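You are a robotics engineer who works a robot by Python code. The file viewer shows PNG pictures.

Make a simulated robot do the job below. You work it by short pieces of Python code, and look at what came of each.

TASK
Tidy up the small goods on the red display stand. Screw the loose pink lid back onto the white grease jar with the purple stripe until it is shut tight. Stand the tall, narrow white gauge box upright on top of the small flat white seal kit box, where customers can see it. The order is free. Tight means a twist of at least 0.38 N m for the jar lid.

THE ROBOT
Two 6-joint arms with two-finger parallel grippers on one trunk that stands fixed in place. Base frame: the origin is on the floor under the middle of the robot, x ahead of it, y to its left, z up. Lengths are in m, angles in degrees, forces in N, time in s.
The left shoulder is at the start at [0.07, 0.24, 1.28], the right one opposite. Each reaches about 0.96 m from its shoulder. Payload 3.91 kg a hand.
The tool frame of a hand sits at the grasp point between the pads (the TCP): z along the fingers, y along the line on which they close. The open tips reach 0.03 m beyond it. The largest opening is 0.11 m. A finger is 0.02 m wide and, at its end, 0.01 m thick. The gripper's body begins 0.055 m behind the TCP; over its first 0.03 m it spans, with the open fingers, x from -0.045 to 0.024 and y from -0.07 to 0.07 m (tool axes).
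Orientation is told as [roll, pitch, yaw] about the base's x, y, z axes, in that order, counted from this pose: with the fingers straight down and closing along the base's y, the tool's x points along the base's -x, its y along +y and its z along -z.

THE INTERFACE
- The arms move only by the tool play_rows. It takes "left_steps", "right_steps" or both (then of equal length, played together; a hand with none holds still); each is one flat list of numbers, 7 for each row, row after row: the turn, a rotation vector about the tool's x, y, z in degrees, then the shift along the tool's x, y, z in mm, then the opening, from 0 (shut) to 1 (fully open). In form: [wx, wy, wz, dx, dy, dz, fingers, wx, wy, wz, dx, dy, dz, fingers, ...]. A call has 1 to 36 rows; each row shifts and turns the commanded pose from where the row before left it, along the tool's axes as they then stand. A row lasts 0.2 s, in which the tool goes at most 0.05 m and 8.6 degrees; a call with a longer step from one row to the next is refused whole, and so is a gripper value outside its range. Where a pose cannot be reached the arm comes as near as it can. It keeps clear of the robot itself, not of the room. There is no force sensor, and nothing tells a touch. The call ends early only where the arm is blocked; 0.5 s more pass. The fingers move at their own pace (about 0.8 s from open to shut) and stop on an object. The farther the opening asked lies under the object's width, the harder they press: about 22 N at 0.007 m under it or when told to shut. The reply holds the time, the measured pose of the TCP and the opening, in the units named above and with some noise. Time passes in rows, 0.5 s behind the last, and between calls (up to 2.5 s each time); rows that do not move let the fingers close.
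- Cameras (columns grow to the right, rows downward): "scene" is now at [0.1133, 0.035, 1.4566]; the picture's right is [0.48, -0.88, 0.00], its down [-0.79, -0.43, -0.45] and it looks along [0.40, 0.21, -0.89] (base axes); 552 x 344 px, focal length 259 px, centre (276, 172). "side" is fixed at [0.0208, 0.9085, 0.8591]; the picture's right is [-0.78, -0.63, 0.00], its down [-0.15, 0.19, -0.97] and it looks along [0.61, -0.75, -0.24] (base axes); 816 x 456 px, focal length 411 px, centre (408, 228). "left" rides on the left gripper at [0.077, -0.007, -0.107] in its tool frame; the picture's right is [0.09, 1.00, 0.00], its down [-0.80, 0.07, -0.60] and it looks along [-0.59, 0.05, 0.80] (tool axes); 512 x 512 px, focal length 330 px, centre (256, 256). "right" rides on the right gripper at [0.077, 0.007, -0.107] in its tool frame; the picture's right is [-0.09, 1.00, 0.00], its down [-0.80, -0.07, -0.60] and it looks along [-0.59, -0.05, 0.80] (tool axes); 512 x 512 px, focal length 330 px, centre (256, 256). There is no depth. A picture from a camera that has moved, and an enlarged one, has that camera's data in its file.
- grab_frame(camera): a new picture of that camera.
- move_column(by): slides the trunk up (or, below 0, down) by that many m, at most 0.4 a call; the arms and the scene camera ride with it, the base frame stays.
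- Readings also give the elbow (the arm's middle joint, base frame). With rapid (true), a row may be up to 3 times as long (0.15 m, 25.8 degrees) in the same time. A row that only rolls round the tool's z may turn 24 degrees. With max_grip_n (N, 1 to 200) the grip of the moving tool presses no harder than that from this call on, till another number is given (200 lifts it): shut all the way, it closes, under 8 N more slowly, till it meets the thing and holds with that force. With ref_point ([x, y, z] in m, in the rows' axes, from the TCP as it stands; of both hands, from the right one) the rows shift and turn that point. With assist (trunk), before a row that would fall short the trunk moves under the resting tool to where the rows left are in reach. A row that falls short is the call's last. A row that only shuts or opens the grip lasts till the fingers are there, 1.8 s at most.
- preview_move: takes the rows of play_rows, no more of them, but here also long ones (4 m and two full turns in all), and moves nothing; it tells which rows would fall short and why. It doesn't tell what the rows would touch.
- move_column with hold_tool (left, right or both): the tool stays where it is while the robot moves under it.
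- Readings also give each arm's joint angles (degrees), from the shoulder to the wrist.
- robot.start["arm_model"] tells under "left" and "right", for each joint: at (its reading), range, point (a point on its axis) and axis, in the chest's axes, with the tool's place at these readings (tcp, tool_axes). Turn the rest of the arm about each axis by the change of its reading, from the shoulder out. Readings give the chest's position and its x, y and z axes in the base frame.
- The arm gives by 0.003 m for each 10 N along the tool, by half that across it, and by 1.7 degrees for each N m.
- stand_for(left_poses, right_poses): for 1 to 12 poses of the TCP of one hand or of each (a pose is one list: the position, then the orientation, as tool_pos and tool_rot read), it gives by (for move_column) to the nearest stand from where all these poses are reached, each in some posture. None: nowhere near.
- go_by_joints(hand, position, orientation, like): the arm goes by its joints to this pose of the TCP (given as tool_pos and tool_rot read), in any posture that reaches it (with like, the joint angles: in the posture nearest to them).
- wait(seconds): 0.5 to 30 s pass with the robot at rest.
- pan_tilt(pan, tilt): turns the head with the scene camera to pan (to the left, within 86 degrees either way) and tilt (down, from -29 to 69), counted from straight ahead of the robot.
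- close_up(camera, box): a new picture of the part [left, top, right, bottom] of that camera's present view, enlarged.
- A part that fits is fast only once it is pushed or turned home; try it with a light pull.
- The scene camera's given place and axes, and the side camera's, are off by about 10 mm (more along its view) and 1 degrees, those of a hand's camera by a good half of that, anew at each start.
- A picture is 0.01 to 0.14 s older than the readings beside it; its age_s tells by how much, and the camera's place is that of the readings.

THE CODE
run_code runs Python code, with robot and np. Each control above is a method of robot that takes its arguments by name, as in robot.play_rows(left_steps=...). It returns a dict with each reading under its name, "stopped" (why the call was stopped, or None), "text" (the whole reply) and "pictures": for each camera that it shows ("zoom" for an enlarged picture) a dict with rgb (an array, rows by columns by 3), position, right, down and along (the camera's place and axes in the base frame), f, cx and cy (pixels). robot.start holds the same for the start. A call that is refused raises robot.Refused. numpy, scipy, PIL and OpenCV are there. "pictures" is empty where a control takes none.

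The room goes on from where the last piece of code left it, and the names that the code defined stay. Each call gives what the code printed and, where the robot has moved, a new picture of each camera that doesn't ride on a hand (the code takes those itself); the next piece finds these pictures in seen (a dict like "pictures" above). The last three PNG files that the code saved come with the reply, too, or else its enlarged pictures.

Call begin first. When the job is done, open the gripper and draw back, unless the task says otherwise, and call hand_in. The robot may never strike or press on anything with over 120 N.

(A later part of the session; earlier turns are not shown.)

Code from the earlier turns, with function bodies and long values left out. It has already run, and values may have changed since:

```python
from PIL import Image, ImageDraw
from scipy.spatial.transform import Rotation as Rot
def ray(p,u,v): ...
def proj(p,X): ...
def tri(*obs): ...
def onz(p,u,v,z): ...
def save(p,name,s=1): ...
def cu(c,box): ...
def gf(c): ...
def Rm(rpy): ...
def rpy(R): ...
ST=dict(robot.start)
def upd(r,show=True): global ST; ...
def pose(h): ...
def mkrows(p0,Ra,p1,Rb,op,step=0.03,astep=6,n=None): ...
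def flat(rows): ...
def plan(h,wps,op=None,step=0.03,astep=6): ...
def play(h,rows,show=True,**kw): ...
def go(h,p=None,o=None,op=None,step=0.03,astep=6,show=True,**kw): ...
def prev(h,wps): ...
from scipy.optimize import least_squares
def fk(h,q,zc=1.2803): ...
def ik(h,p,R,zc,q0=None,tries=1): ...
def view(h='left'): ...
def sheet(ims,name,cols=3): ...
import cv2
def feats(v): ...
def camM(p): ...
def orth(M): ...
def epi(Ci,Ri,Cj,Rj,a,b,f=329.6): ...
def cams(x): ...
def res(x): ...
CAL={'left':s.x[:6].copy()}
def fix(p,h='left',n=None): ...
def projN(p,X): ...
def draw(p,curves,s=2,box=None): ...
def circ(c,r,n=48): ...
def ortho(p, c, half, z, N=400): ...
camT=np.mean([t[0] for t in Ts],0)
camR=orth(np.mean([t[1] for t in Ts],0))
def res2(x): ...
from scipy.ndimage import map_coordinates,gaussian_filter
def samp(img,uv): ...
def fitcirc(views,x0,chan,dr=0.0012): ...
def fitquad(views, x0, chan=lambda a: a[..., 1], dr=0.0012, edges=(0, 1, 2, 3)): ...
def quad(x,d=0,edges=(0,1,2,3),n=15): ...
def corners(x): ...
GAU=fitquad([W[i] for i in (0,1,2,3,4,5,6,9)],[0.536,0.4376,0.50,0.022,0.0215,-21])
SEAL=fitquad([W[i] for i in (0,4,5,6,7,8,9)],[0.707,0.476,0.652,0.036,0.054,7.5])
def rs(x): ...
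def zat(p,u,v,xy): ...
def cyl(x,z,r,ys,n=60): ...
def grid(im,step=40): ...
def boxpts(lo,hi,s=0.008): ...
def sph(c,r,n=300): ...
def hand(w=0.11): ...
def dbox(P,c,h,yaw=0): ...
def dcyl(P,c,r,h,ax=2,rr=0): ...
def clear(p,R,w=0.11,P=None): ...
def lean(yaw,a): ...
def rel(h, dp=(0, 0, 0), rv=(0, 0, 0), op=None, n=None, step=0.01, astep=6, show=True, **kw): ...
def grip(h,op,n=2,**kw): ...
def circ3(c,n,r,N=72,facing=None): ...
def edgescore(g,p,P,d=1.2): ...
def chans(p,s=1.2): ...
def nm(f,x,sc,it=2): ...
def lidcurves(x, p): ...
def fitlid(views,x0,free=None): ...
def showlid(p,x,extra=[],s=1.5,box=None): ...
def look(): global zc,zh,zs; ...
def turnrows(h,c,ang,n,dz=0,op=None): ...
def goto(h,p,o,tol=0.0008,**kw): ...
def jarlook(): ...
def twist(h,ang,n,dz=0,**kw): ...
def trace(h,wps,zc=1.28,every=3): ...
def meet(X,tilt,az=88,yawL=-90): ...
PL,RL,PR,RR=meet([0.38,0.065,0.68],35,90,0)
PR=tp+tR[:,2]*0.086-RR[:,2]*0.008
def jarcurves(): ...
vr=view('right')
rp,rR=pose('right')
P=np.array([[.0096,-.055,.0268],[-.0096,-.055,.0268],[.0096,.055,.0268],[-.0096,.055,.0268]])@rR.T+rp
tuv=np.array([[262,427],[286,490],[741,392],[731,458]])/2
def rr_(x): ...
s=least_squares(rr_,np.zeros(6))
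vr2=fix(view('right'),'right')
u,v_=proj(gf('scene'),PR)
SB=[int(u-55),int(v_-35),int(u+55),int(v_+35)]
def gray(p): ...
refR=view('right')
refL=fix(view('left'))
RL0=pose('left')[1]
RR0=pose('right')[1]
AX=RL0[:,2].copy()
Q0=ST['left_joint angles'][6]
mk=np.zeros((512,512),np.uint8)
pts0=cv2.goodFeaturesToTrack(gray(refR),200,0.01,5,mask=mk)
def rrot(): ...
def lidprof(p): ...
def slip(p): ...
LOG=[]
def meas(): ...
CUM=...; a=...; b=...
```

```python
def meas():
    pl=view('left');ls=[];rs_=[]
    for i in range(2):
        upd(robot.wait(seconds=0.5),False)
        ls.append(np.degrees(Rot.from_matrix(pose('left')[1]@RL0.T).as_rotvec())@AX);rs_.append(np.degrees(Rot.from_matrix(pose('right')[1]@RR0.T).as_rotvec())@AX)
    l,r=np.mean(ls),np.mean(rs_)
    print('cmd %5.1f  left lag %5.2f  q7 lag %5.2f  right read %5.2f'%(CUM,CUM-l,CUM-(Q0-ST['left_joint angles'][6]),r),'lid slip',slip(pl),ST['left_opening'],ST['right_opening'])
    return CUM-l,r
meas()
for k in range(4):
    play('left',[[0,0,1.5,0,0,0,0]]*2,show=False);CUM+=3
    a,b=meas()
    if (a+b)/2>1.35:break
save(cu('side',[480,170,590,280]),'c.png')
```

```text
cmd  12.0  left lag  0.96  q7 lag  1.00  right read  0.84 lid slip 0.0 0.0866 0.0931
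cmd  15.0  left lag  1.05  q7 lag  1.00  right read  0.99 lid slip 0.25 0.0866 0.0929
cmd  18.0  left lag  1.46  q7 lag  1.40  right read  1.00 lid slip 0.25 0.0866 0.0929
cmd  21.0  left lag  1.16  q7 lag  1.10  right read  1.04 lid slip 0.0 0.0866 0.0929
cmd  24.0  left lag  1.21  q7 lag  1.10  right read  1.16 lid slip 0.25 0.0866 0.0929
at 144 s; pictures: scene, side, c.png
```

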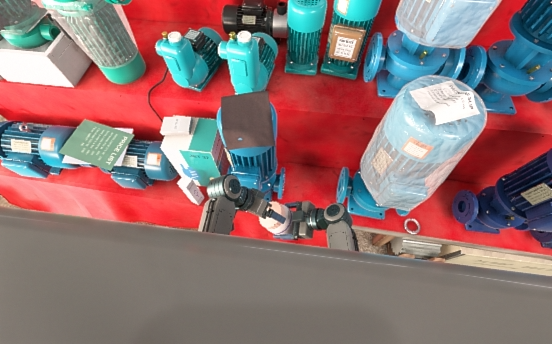

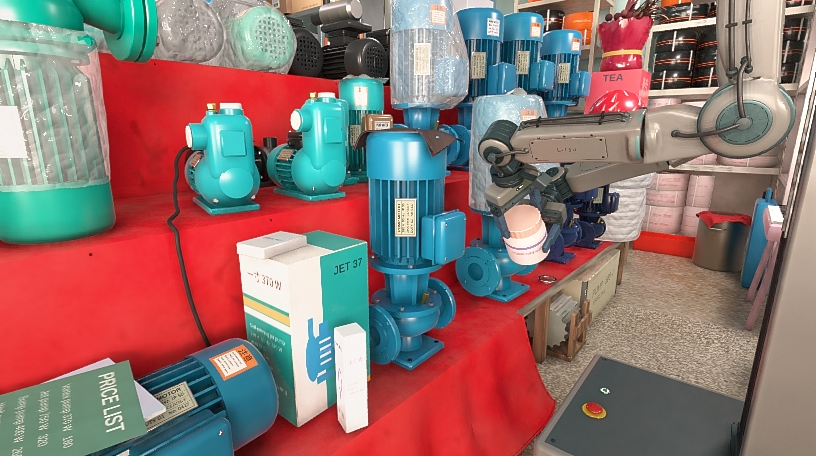

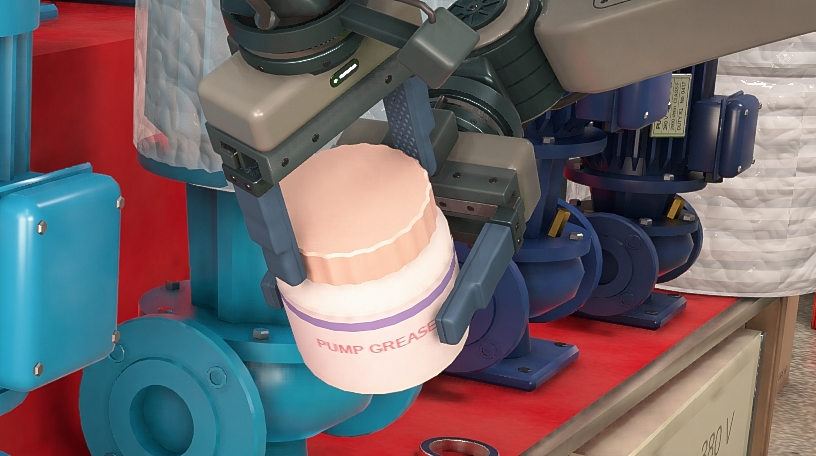

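```python
play('left',[[0,0,1.5,0,0,0,0]]*2,show=False);CUM+=3
meas();meas()
A=cu('right',[380,130,500,250])
grip('left',0.95,2,show=False)
meas();meas()
B=cu('right',[380,130,500,250])
sh,_=cv2.phaseCorrelate(gray(A).astype('float32'),gray(B).astype('float32'));print('shift px',sh,'f',A['f'],'deg',np.degrees(np.array(sh)/A['f'])*0.75)
sheet([A['rgb'],B['rgb']],'a.png',2)
save(cu('side',[480,170,590,280]),'c.png');print(ST['text'])
```

```text
cmd  27.0  left lag  0.72  q7 lag  0.60  right read  1.45 lid slip -2.0 0.0865 0.0929
cmd  27.0  left lag  0.58  q7 lag  0.50  right read  1.39 lid slip -2.75 0.0865 0.0929
cmd  27.0  left lag  0.01  q7 lag -0.10  right read -0.08 lid slip 6.25 0.1046 0.0929
cmd  27.0  left lag  0.01  q7 lag -0.10  right read -0.08 lid slip 6.75 0.1046 0.0929
shift px (-0.08809068160661582, -0.19991700490248832) f 1406.3 deg [-0.0027 -0.0061]
time_s: 150.4
left_tool_pos: [0.3804, 0.0658, 0.6791]
left_tool_rot: [-32.0, -15.2, -22.7]
left_opening: 0.1046
left_joint angles: [-9.7, -9.6, 0.0, 96.2, 25.7, -87.5, -30.1]
left_elbow: [0.0217, 0.1727, 0.8774]
right_tool_pos: [0.3819, 0.0123, 0.6153]
right_tool_rot: [-0.2, -55.0, 90.0]
right_opening: 0.0929
right_joint angles: [-5.4, -10.4, 0.0, 73.4, 46.6, -75.0, -106.5]
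right_elbow: [0.0543, -0.1651, 0.8782]
trunk travel left (down, up): [-0.775, 0.165]
chest position: [0.0028, 0.0001, 1.2787]
chest axes: [[1.0, 0.0, -0.0018], [0.0, 1.0, -0.0001], [0.0018, 0.0001, 1.0]]
head pan, tilt: [8.0, 62.0]
at 150 s; pictures: scene, side, a.png, c.png
```

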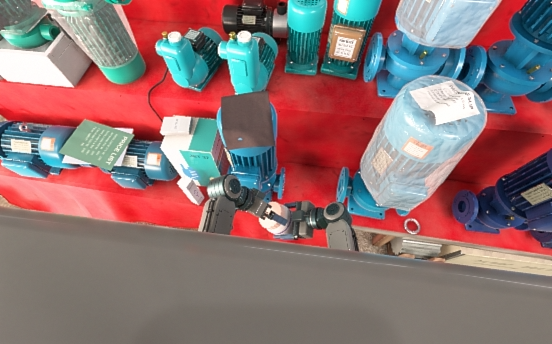

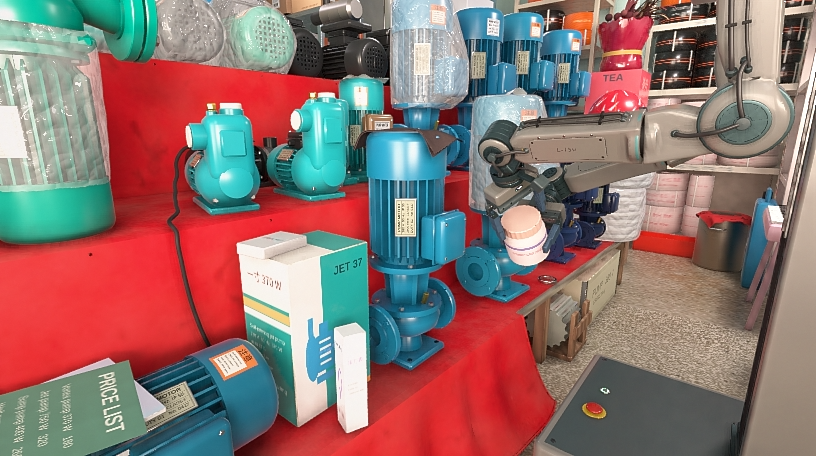

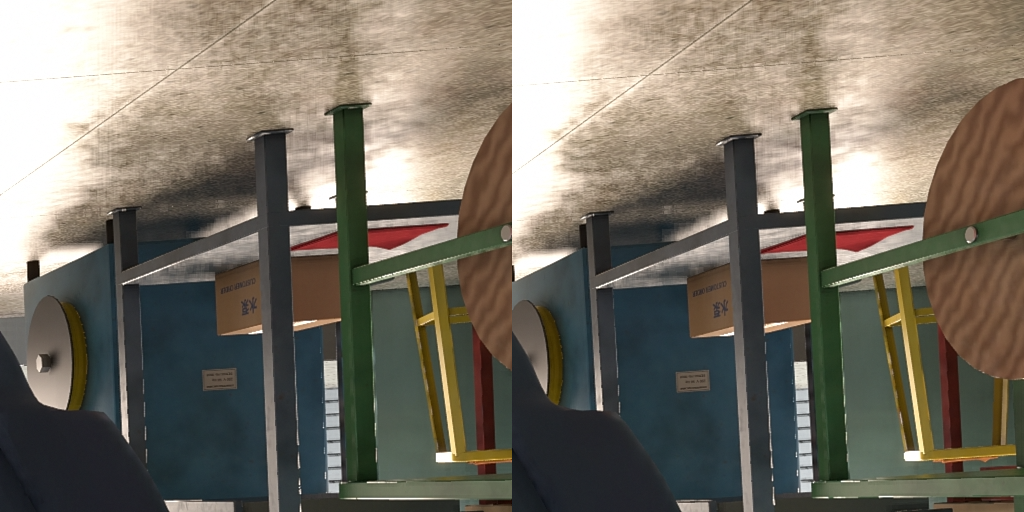

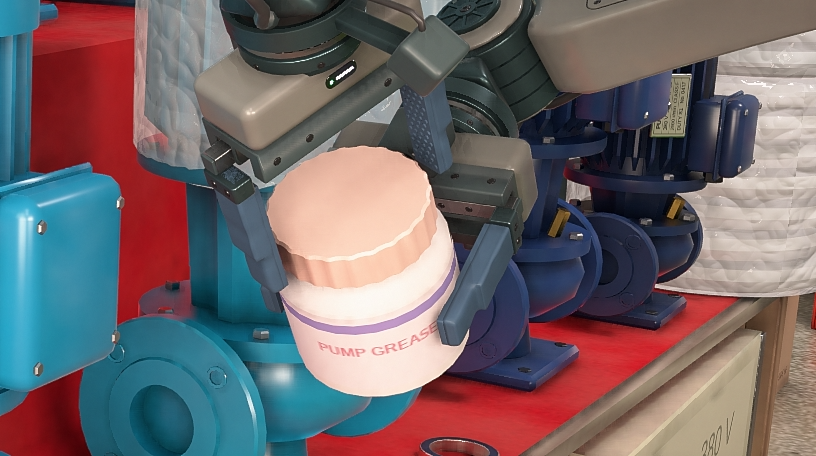

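```python
grip('left',1.0,1,show=False)
twist('left',-27,4,0)
pl=fix(cu('left',[130,50,390,310]));ps=fix(cu('side',[480,170,590,280]),'side')
tp,tR=pose('left')
def fittop(views,c0,n0,r=0.042):
    Gs=[chans(p) for p in views];a=np.cross(n0,[1,0,0]);a/=np.linalg.norm(a);b=np.cross(n0,a)
    def f(x): return -sum(edgescore(g,p,circ3(x[:3],n0+a*x[3]+b*x[4],r)[0]).mean() for g,p in zip(Gs,views))
    x=nm(f,[*c0,0,0],[.002]*3+[.03,.03],3);n=n0+a*x[3]+b*x[4];return x[:3],n/np.linalg.norm(n)
c,n=fittop([pl,ps],tp+tR[:,2]*0.0105,-tR[:,2]);print(tR.T@(c-tp),tR.T@n)
cur=[circ3(c,n,0.042)[0],circ3(c-n*0.109,n,0.048)[0],circ3(c-n*0.058,n,0.048)[0]]
Image.fromarray(draw(pl,cur,1.5)).save('a.png');Image.fromarray(draw(ps,cur,1.5)).save('b.png')
sheet([refR['rgb'],view('right')['rgb']],'c.png',2)
```

```text
t 152.6 stopped None
  left [0.3804, 0.0659, 0.6788] [-35.1, 0.1, 0.1] 0.1099 [-9.7, -9.6, 0.0, 96.1, 25.7, -87.5, -2.8] elb [0.0229, 0.1735, 0.88]
  right [0.3819, 0.0123, 0.6153] [-0.2, -55.0, 90.0] 0.0929 [-5.4, -10.4, 0.0, 73.4, 46.6, -75.0, -106.5] elb [0.0543, -0.1651, 0.8782]
[ 0.0025 -0.0007  0.0081] [ 0.0398 -0.0356 -0.9986]
at 153 s; pictures: scene, side, a.png, b.png, c.png
```

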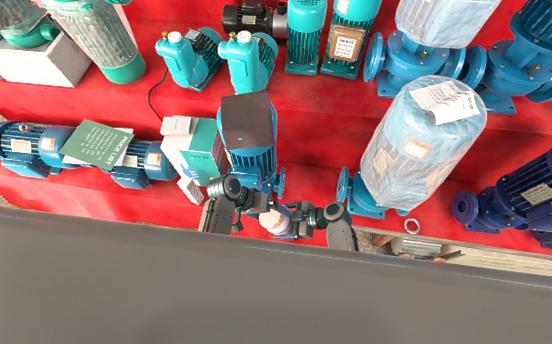

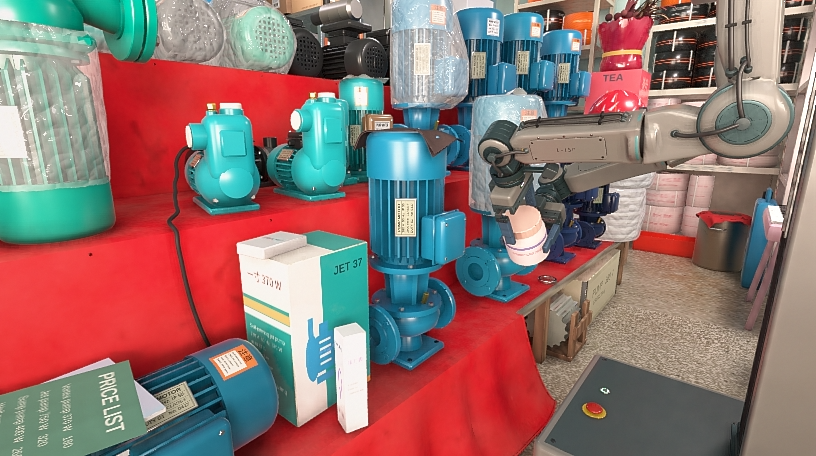

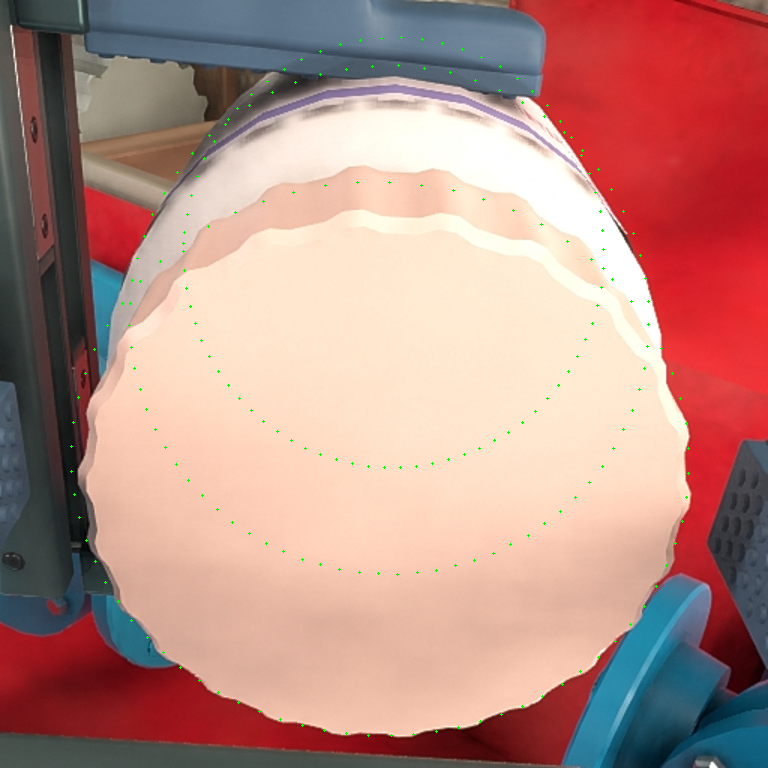

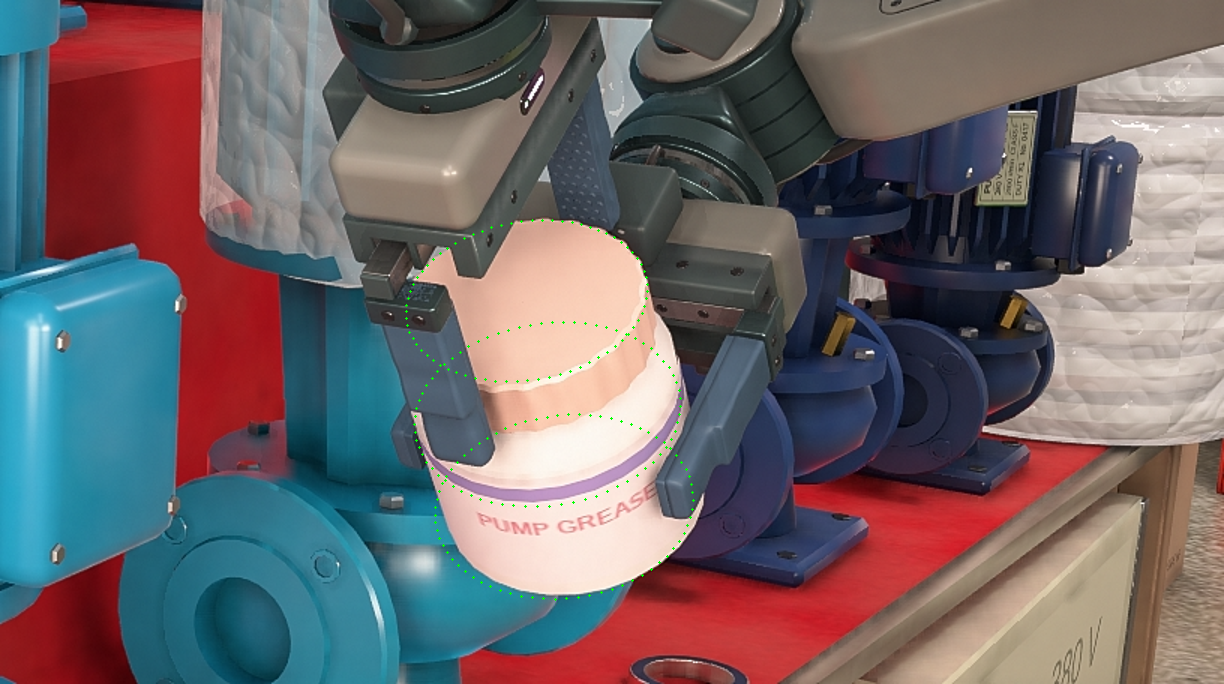

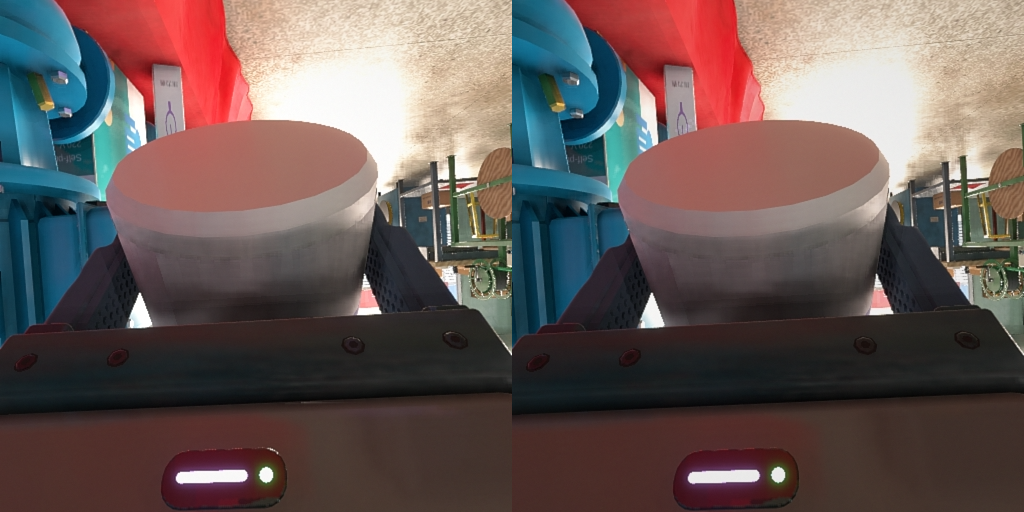

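```python
grip('left',0.0,4,show=False)
refL=fix(view('left'));RL0=pose('left')[1];RR0=pose('right')[1];AX=RL0[:,2].copy();Q0=ST['left_joint angles'][6];CUM=0
meas()
for k in range(2):
    play('left',[[0,0,1.0,0,0,0,0]]*2,show=False);CUM+=2;meas()
play('left',[[0,0,-1.1,0,0,0,0]]*2,show=False);CUM-=2.2;meas()
sheet([refL['rgb'],view('left')['rgb']],'a.png',2)
```

```text
cmd   0.0  left lag  0.00  q7 lag  0.00  right read  0.00 lid slip 0.0 0.0852 0.0929
cmd   2.0  left lag  0.84  q7 lag  0.80  right read  1.10 lid slip -0.5 0.0852 0.0929
cmd   4.0  left lag  0.77  q7 lag  0.70  right read  1.02 lid slip -2.25 0.0848 0.0929
cmd   1.8  left lag -0.36  q7 lag -0.30  right read -0.12 lid slip -2.0 0.0844 0.0929
at 161 s; pictures: scene, side, a.png
```

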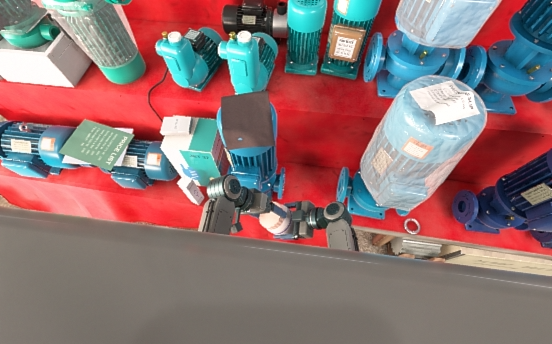

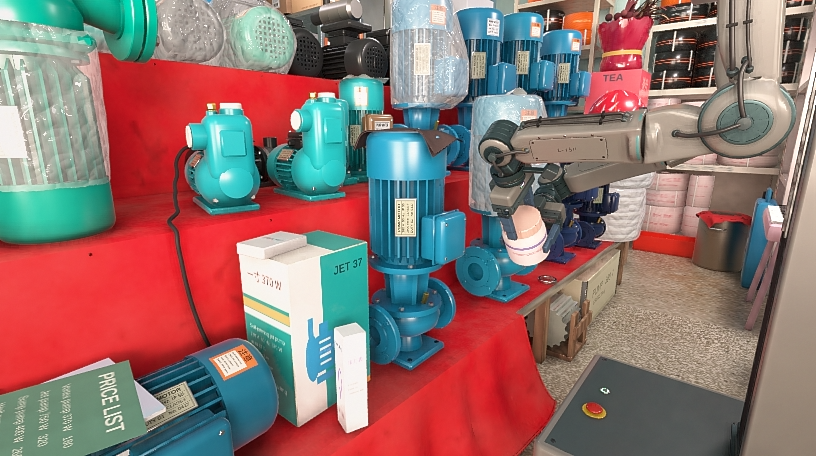

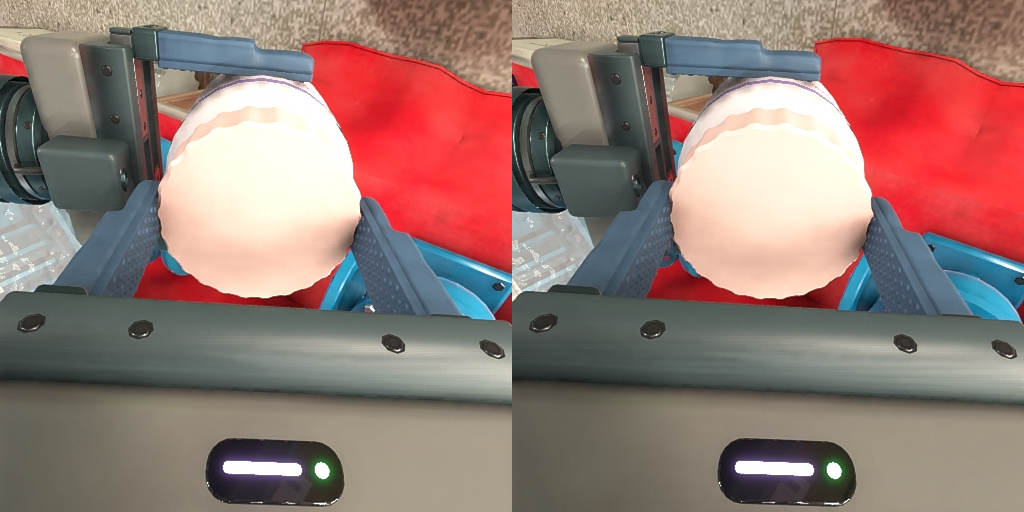

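```python
a=view('left')
grip('right',0.92,2,show=False)
b=view('left');print('slip',slip(b),ST['left_opening'],ST['right_opening'])
grip('right',1.0,1,show=False)
go('right',PR-RR[:,2]*0.13,RR,step=0.015)
c=view('left')
sheet([a['rgb'],b['rgb'],c['rgb']],'a.png',3)
```

```text
slip -2.0 0.0848 0.1006
t 164.7 stopped None
  left [0.3803, 0.0648, 0.6786] [-34.7, -1.3, -1.4] 0.0847 [-9.8, -9.7, 0.0, 96.2, 25.2, -87.2, -4.8] elb [0.0213, 0.1703, 0.8774]
  right [0.3804, -0.0937, 0.69] [-0.5, -55.1, 90.3] 0.1097 [-9.1, 1.2, 0.0, 90.8, 56.6, -85.0, -97.1] elb [0.0234, -0.2474, 0.8725]
at 165 s; pictures: scene, side, a.png
```

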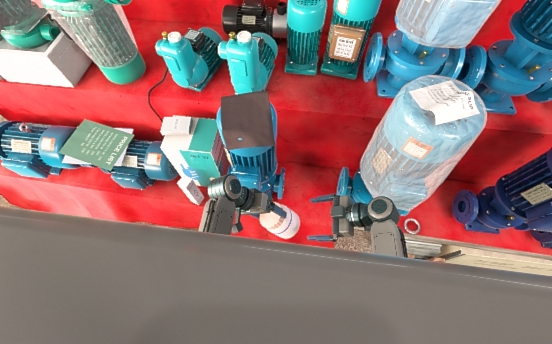

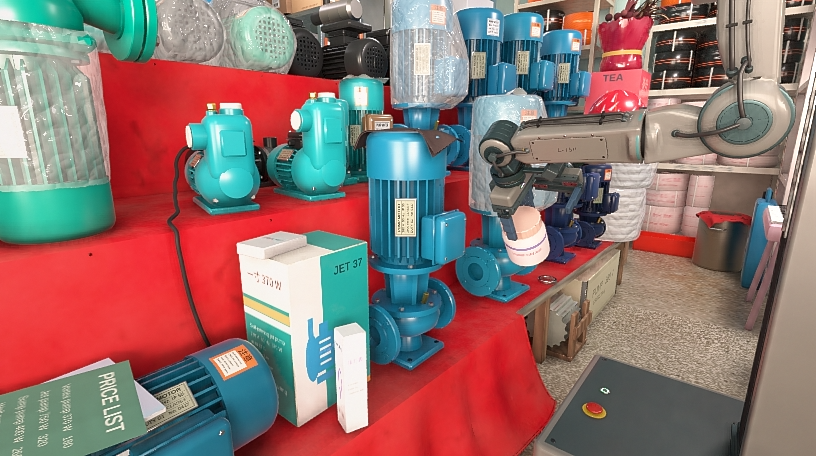

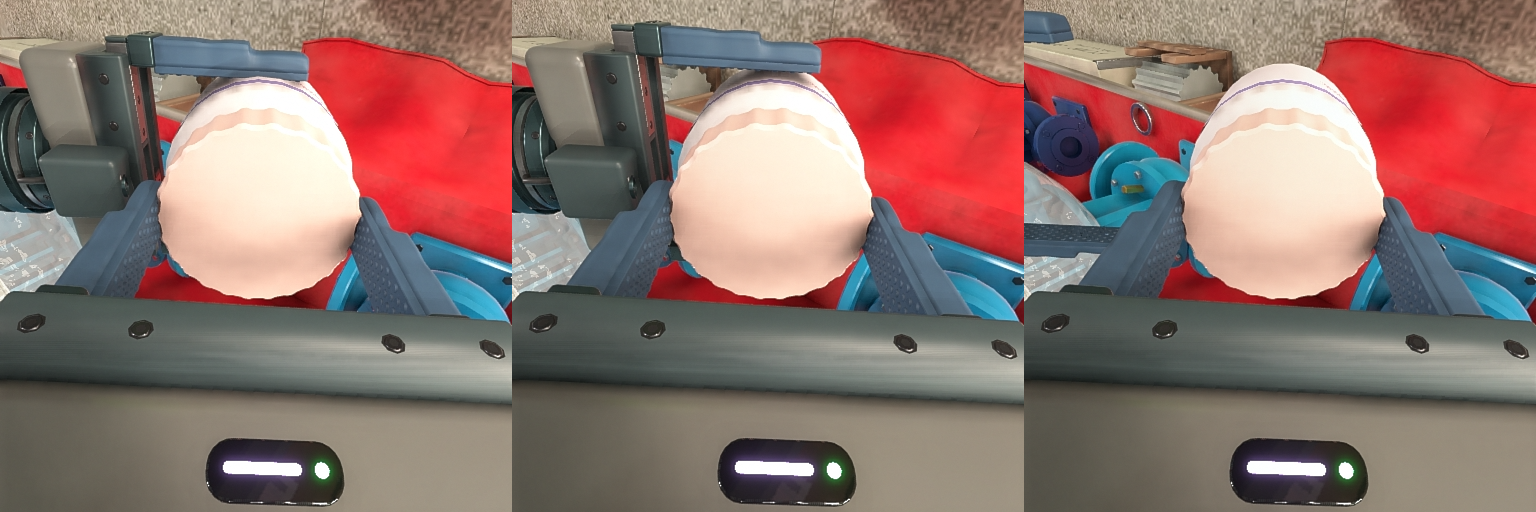

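```python
play('left',plan('left',[([0.38,0.20,0.70],[-20,0,0]),([0.40,0.36,0.76],[0,0,0]),([0.62,0.39,0.80],[0,0,-10]),([0.674,0.3615,0.795],[0,0,-10])],step=0.018,astep=3))
upd(robot.pan_tilt(pan=28,tilt=50),False)
goto('left',np.array([0.674,0.3615,0.765]),[0,0,-10],step=0.008)
zs=fix(cu('side',[270,170,380,265]),'side')
tp,tR=pose('left')
Image.fromarray(draw(zs,[circ3(tp+tR[:,2]*d,tR[:,2],r_)[0] for d,r_ in ((0.010,0.042),(0.118,0.048))],1.5)).save('b.png')
save(view('left'),'a.png')
```

```text
t 172.5 stopped None
  left [0.674, 0.3648, 0.7924] [-0.6, 0.0, -9.9] 0.0847 [34.6, 12.1, 0.0, 61.8, 10.6, -96.9, -15.6] elb [0.316, 0.3271, 0.9605]
  right [0.3807, -0.0933, 0.6899] [-0.5, -54.9, 90.3] 0.1097 [-9.2, 1.3, 0.0, 90.9, 56.7, -85.0, -97.1] elb [0.021, -0.2503, 0.8709]
left at [0.6741, 0.3603, 0.7657] [-0.3, 0.0, -9.9] 0.0847 [34.1, 11.3, 0.0, 58.5, 9.5, -93.0, -15.7] None
at 176 s; pictures: scene, side, b.png, a.png
```

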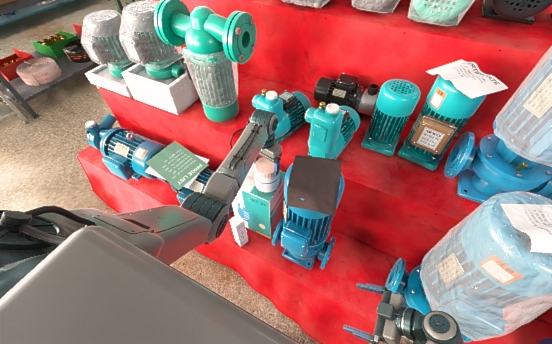

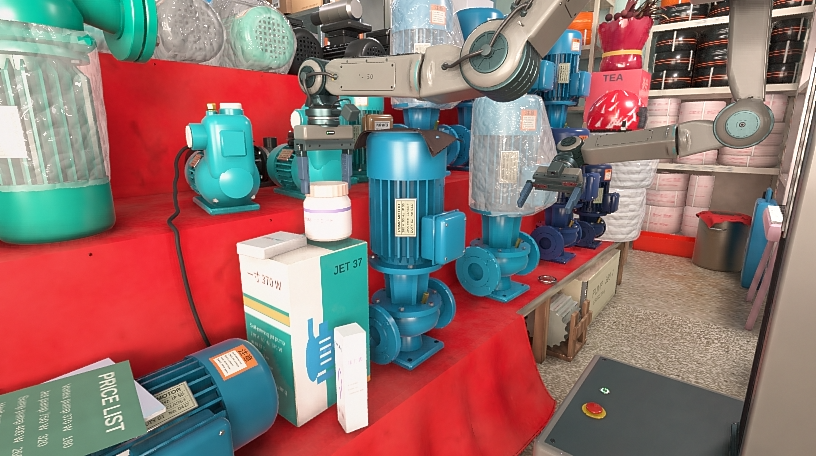

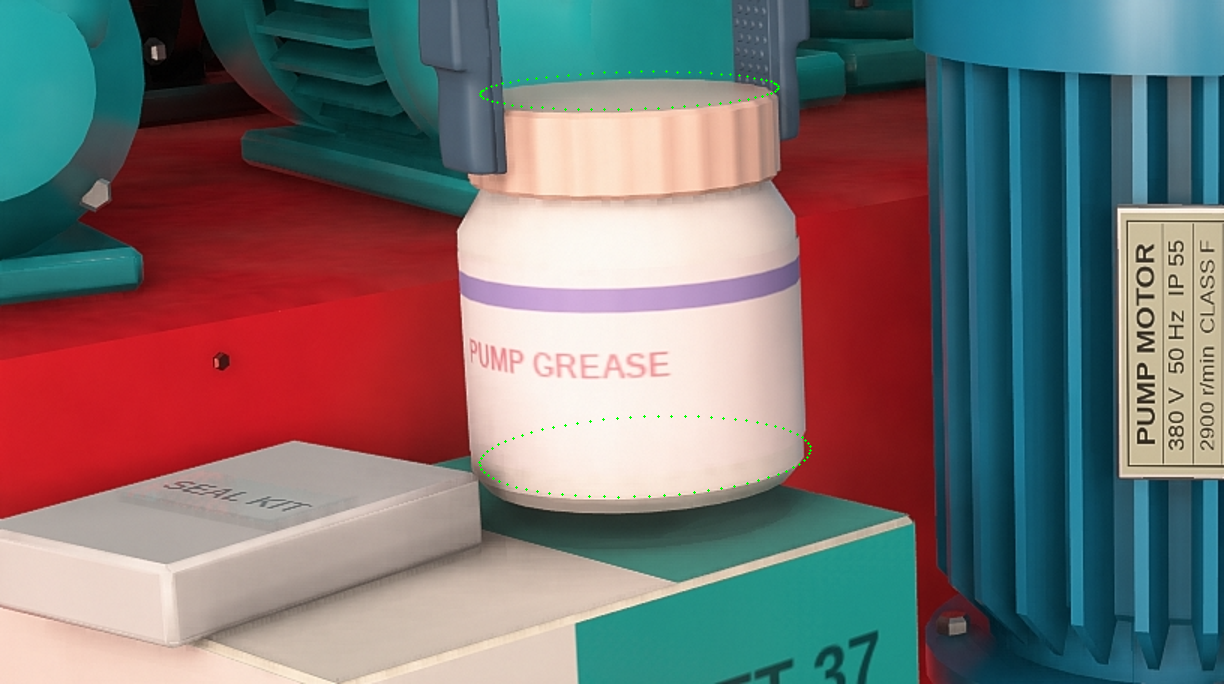

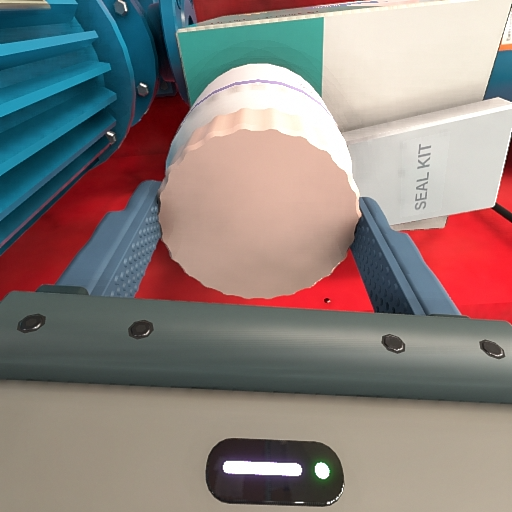

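```python
twist('left',0,3,8,show=False);print(ST['left_tool_pos'])
for k in range(3):
    twist('left',0,1,2,show=False);upd(robot.wait(seconds=0.5),False);print(ST['left_tool_pos'],ST['left_opening'])
a=jarlook()
grip('left',1.0,2,show=False)
rel('left',[0,0,0.08],step=0.015)
b=jarlook();sheet([a['rgb'],b['rgb']],'b.png',2);save(view('left'),'a.png')
```

```text
[0.673, 0.3618, 0.7584]
[0.6734, 0.3608, 0.7559] 0.0847
[0.6733, 0.3605, 0.756] 0.0847
[0.6734, 0.3604, 0.7559] 0.0847
t 183.3 stopped None
  left [0.6729, 0.3605, 0.8334] [0.0, 0.0, -9.9] 0.1096 [35.2, 12.2, 0.0, 67.2, 10.2, -102.7, -14.7] elb [0.3173, 0.3251, 0.9618]
  right [0.3813, -0.0938, 0.69] [-0.5, -54.9, 90.3] 0.1097 [-9.1, 1.3, 0.0, 90.8, 56.7, -85.0, -97.1] elb [0.0236, -0.2499, 0.8749]
at 183 s; pictures: scene, side, b.png, a.png
```

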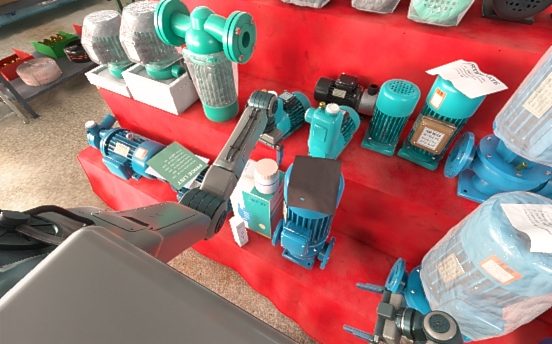

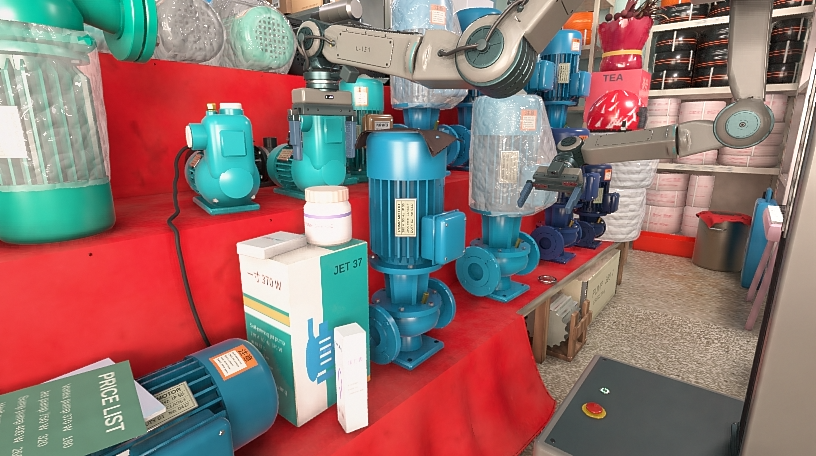

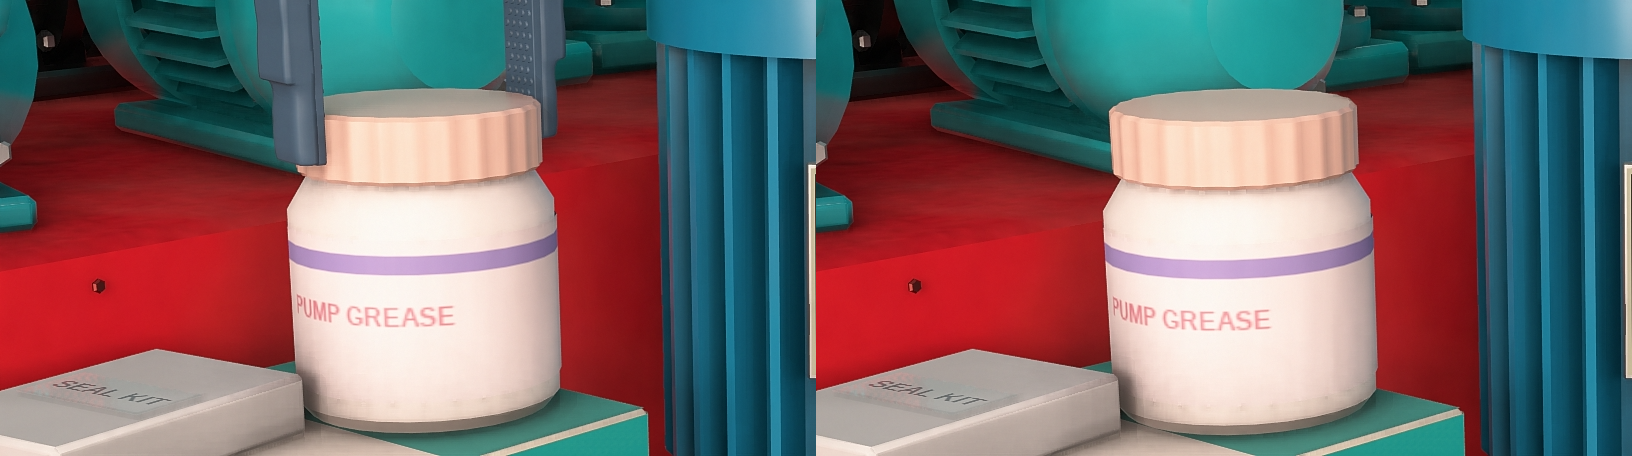

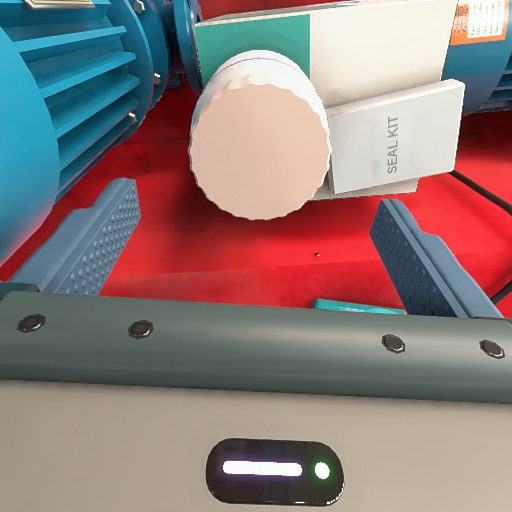

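```python
play('right',plan('right',[([0.36,-0.20,0.70],[0,-20,90]),([0.35,-0.23,0.72],[0,0,0]),([0.35,-0.24,0.78],[0,0,0])]))
RB=lean(GAU[5],20);PB=np.array([GAU[0],GAU[1],0.477])-RB[:,2]*0.003
for d in (0,0.03,0.06,0.1,0.2): print(d,clear(PB-RB[:,2]*d,RB,0.08))
for d in (0.05,0.1,0.15,0.2): print('up',d,clear(PB+[-0.01,0,d],RB,0.045))
RP=lean(SEAL[5],20);PP=np.array([SEAL[0],SEAL[1],0.652+0.176])-RP[:,2]*0.003
for zc in (1.28,1.2,1.15,1.1):
    print(zc,[(round(e,1),q.round(0).tolist()) for e,q in [ik('left',p,R,zc) for p,R in ((PB,RB),(PB+[0,0,0.39],RB),(PP,RP),(PP+[0,0,0.08],RP))]])
play('left',plan('left',[([0.60,0.42,0.84],[0,0,-15]),([0.49,0.455,0.80],RB),(PB-RB[:,2]*0.10+[0,0,0.13],RB)]))
```

```text
t 188.9 stopped None
  left [0.673, 0.3603, 0.8336] [0.0, 0.0, -9.9] 0.1096 [35.2, 12.1, 0.0, 67.2, 10.2, -102.6, -14.7] elb [0.3173, 0.3251, 0.9618]
  right [0.3494, -0.2413, 0.7803] [0.3, 0.3, -0.2] 0.1097 [-12.4, 0.5, 0.0, 121.0, 0.8, -108.8, 0.5] elb [0.0008, -0.2435, 0.8763]
0 {'gauge': 0.0175, 'carton': 0.0244, 'motor': 0.0871, 'tbox': 0.1615, 'pump': 0.1242, 'ptbox': 0.1477, 'cloth': 0.2014}
0.03 {'gauge': 0.0175, 'carton': 0.034, 'motor': 0.0973, 'tbox': 0.1722, 'pump': 0.1315, 'ptbox': 0.1507, 'cloth': 0.1936}
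0.06 {'gauge': 0.0181, 'carton': 0.0436, 'motor': 0.1124, 'tbox': 0.1777, 'pump': 0.139, 'ptbox': 0.1543, 'cloth': 0.1884}
0.1 {'gauge': 0.0471, 'carton': 0.0574, 'motor': 0.1389, 'tbox': 0.1895, 'pump': 0.1493, 'ptbox': 0.1591, 'cloth': 0.1815}
0.2 {'gauge': 0.1446, 'carton': 0.0999, 'motor': 0.2212, 'tbox': 0.2464, 'pump': 0.1764, 'ptbox': 0.1799, 'cloth': 0.1699}
up 0.05 {'gauge': -0.0018, 'carton': 0.0344, 'motor': 0.1251, 'tbox': 0.1914, 'pump': 0.1284, 'ptbox': 0.1471, 'cloth': 0.1817}
up 0.1 {'gauge': 0.0482, 'carton': 0.0383, 'motor': 0.1517, 'tbox': 0.2171, 'pump': 0.1284, 'ptbox': 0.1471, 'cloth': 0.1637}
up 0.15 {'gauge': 0.0982, 'carton': 0.0512, 'motor': 0.1853, 'tbox': 0.2449, 'pump': 0.1284, 'ptbox': 0.148, 'cloth': 0.1418}
up 0.2 {'gauge': 0.1482, 'carton': 0.057, 'motor': 0.2238, 'tbox': 0.2789, 'pump': 0.1284, 'ptbox': 0.1616, 'cloth': 0.1309}
1.28 [(np.float64(3.3), [30.0, 17.0, 0.0, 6.0, 54.0, -29.0, -73.0]), (np.float64(0.0), [6.0, 39.0, 0.0, 102.0, 45.0, -86.0, -12.0]), (np.float64(0.0), [32.0, 23.0, 0.0, 65.0, 20.0, -79.0, -1.0]), (np.float64(0.0), [35.0, 25.0, 0.0, 73.0, 21.0, -89.0, 1.0])]
1.2 [(np.float64(0.0), [11.0, 20.0, 0.0, 51.0, 36.0, -49.0, -42.0]), (np.float64(0.0), [11.0, 44.0, 0.0, 108.0, 51.0, -94.0, -6.0]), (np.float64(0.0), [35.0, 25.0, 0.0, 73.0, 21.0, -89.0, 1.0]), (np.float64(0.0), [40.0, 27.0, 0.0, 78.0, 22.0, -99.0, 2.0])]
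1.15 [(np.float64(0.0), [8.0, 22.0, 0.0, 64.0, 35.0, -57.0, -36.0]), (np.float64(0.0), [15.0, 47.0, 0.0, 111.0, 55.0, -98.0, -3.0]), (np.float64(0.0), [38.0, 26.0, 0.0, 76.0, 22.0, -95.0, 2.0]), (np.float64(0.0), [44.0, 27.0, 0.0, 79.0, 23.0, -104.0, 2.0])]
1.1 [(np.float64(0.0), [5.0, 25.0, 0.0, 74.0, 35.0, -63.0, -30.0]), (np.float64(0.0), [20.0, 49.0, 0.0, 112.0, 59.0, -103.0, -0.0]), (np.float64(0.0), [41.0, 27.0, 0.0, 79.0, 23.0, -101.0, 2.0]), (np.float64(0.0), [48.0, 28.0, 0.0, 80.0, 23.0, -109.0, 2.0])]
t 192.6 stopped None
  left [0.5025, 0.452, 0.7023] [0.0, -19.8, -20.2] 0.1096 [-1.1, 30.8, 0.0, 86.2, 38.9, -67.2, -24.2] elb [0.0835, 0.4516, 0.9283]
  right [0.3493, -0.2412, 0.7803] [0.2, 0.4, -0.2] 0.1097 [-12.3, 0.5, 0.0, 120.9, 0.8, -108.9, 0.5] elb [0.0008, -0.2435, 0.8763]
at 193 s; pictures: scene, side
```

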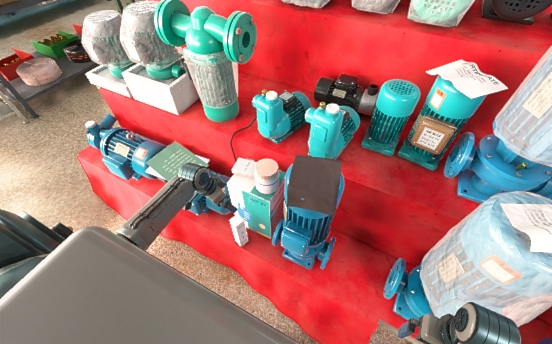

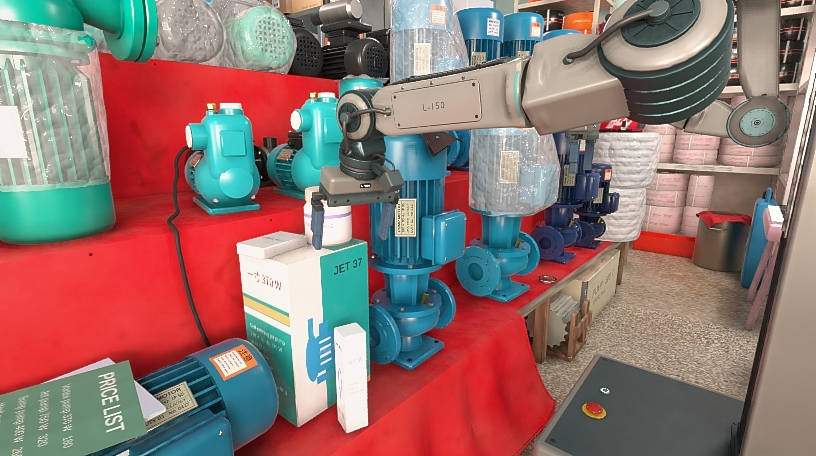

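```python
upd(robot.move_column(by=-0.13),False)
g1=fix(view())
goto('left',PB-RB[:,2]*0.065,RB,op=0.72,step=0.012)
g2=fix(view())
G2=fitquad([g1,g2],GAU,dr=0.0008);print(G2,GAU)
sheet([draw(p,[quad(GAU),quad([*GAU[:2],0.301,*GAU[3:]])],1.5,[0,0,512,340]) for p in (g1,g2)],'a.png',2)
```

```text
left at [0.5128, 0.4483, 0.5419] [0.0, -20.6, -20.8] 0.0794 [1.3, 27.8, 0.0, 79.6, 37.8, -63.7, -28.5] None
[  0.5362   0.4386   0.5008   0.0212   0.0227 -20.1871] [  0.535    0.4385   0.5002   0.0229   0.0225 -20.6137]
at 197 s; pictures: scene, side, a.png
```

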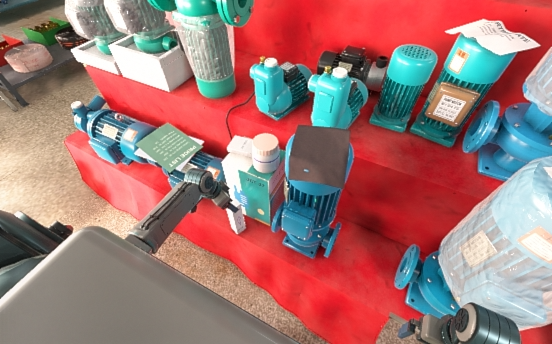

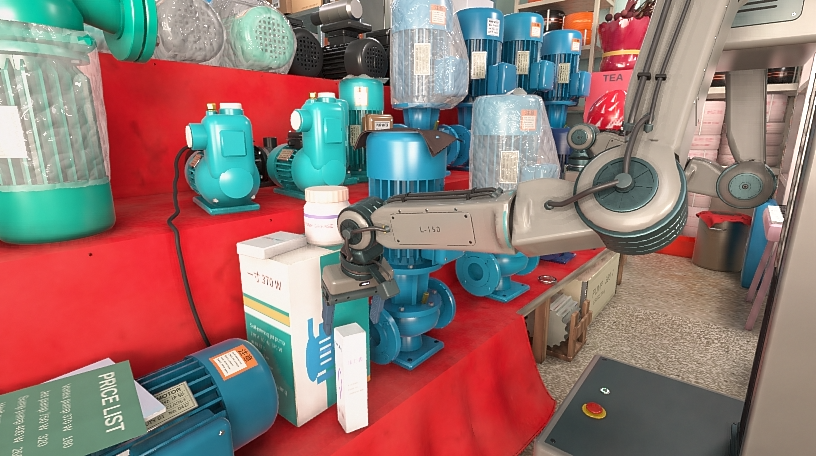

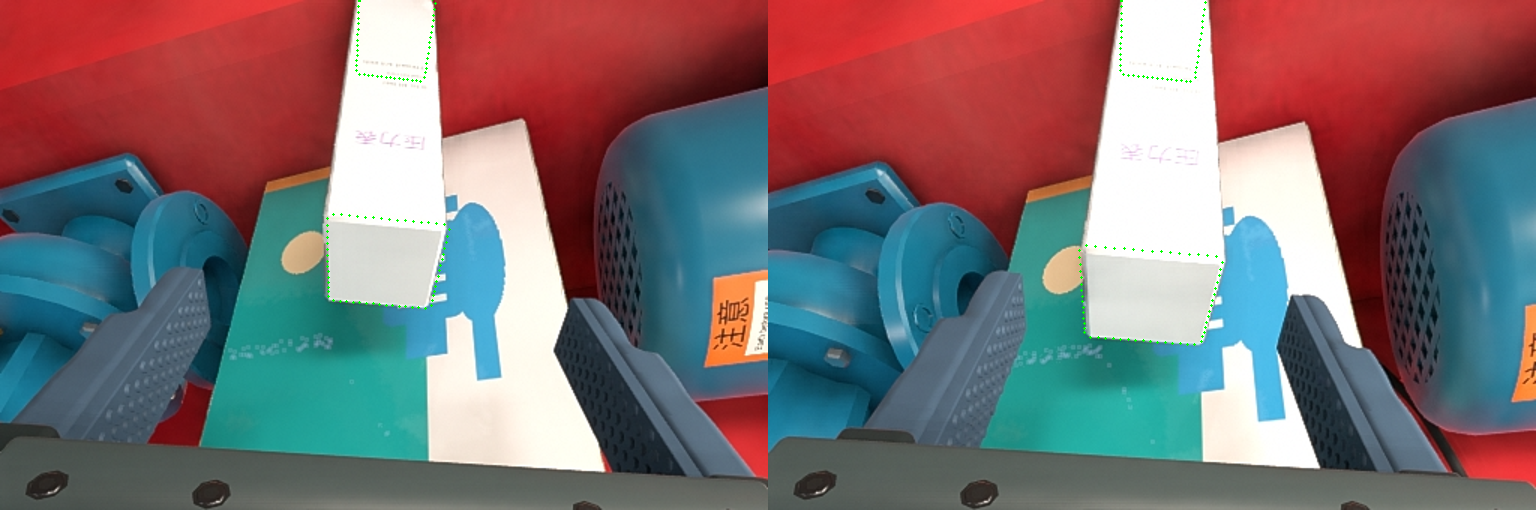

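```python
goto('left',PB+[0.0005,0,0],RB,step=0.01)
a=view()
grip('left',0.0,6,max_grip_n=15)
b=view();gp,gR=pose('left')
sheet([a['rgb'],b['rgb']],'a.png',2);save(cu('side',[290,280,410,445]),'b.png')
```

```text
left at [0.5351, 0.4382, 0.4797] [0.2, -19.6, -20.4] 0.0794 [7.4, 22.1, 0.0, 64.9, 34.2, -57.2, -34.8] None
t 201.7 stopped None
  left [0.5348, 0.4381, 0.4799] [0.1, -19.5, -20.4] 0.0443 [7.4, 22.1, 0.0, 64.8, 34.3, -57.4, -34.8] elb [0.1387, 0.3949, 0.7794]
  right [0.3491, -0.2428, 0.6507] [0.2, 0.4, -0.2] 0.1097 [-12.3, 0.7, 0.0, 120.8, 0.9, -108.8, 0.6] elb [0.0024, -0.2426, 0.7471]
at 202 s; pictures: scene, side, a.png, b.png
```

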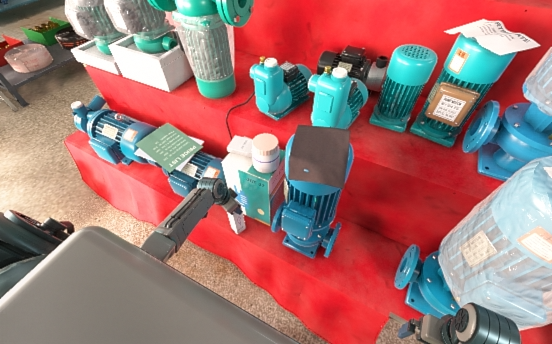

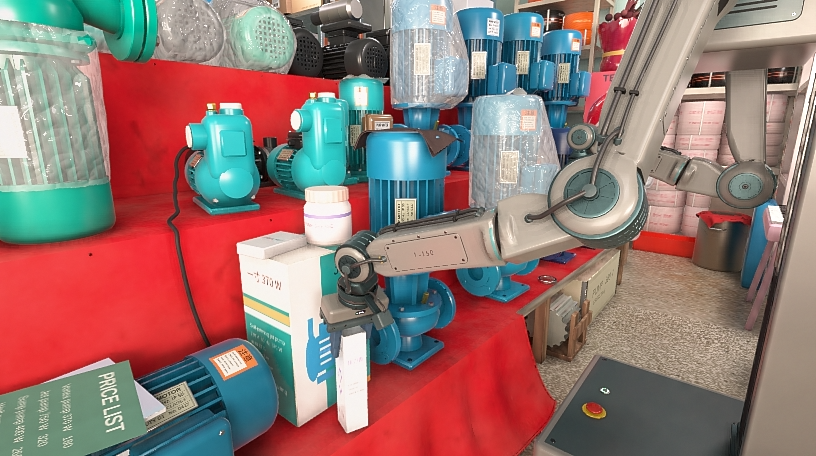

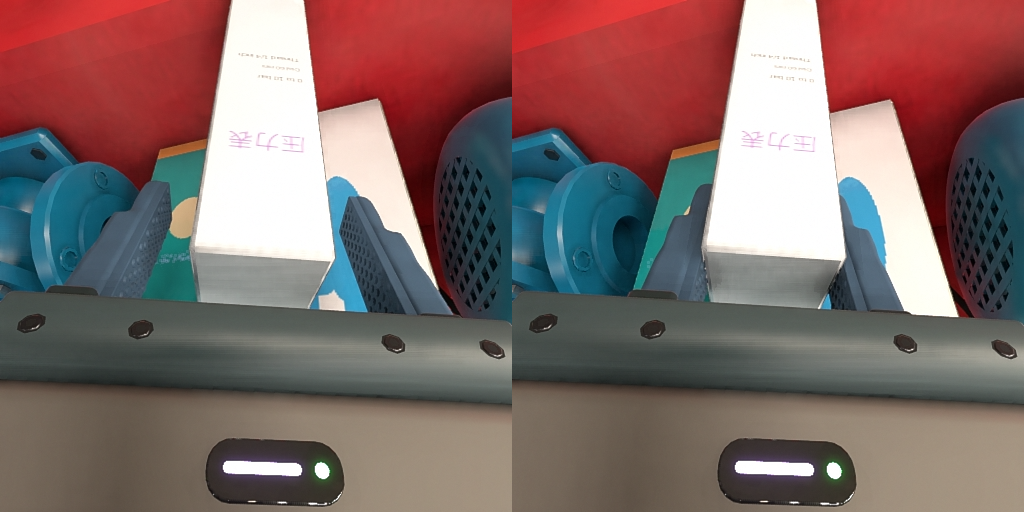

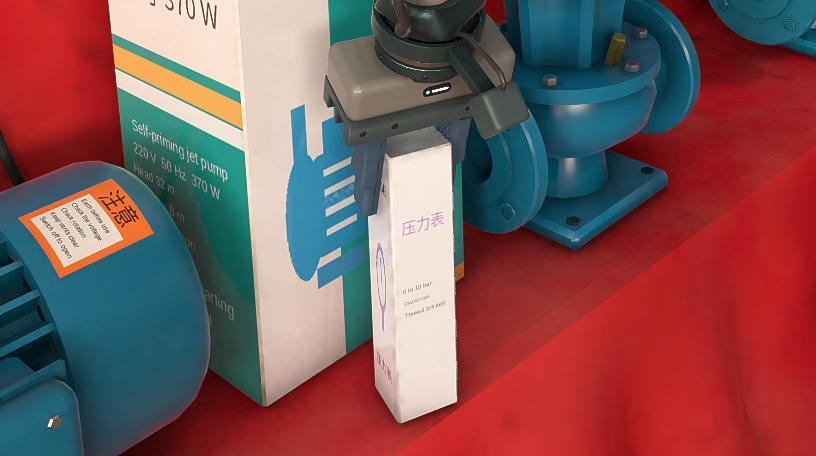

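```python
BB=gR.T@(np.array([0.5355,0.4385,0.301])-gp)   # box bottom centre in the tool frame
rel('left',[0,0,0.02],step=0.006,show=False)
c=view();dd=np.abs(c['rgb'][100:280,210:310].astype(float)-b['rgb'][100:280,210:310]).mean();print(dd,ST['left_opening'])
go('left',[0.53,0.445,0.66],gR,step=0.02,show=False)
go('left',[0.53,0.46,0.745],gR,step=0.02,show=False)
upd(robot.move_column(by=0.13))
d=view();sheet([c['rgb'],d['rgb']],'a.png',2)
```

```text
5.454851851851852 0.0443
t 209.8 stopped None
  left [0.5338, 0.4596, 0.8741] [0.0, -19.6, -20.4] 0.0443 [5.8, 42.5, 0.0, 101.7, 48.0, -85.2, -12.0] elb [0.1223, 0.519, 0.9796]
  right [0.3495, -0.2396, 0.7793] [0.1, 0.4, -0.2] 0.1097 [-12.3, 0.6, 0.0, 120.9, 0.8, -108.9, 0.5] elb [0.0027, -0.2439, 0.8746]
at 210 s; pictures: scene, side, a.png
```

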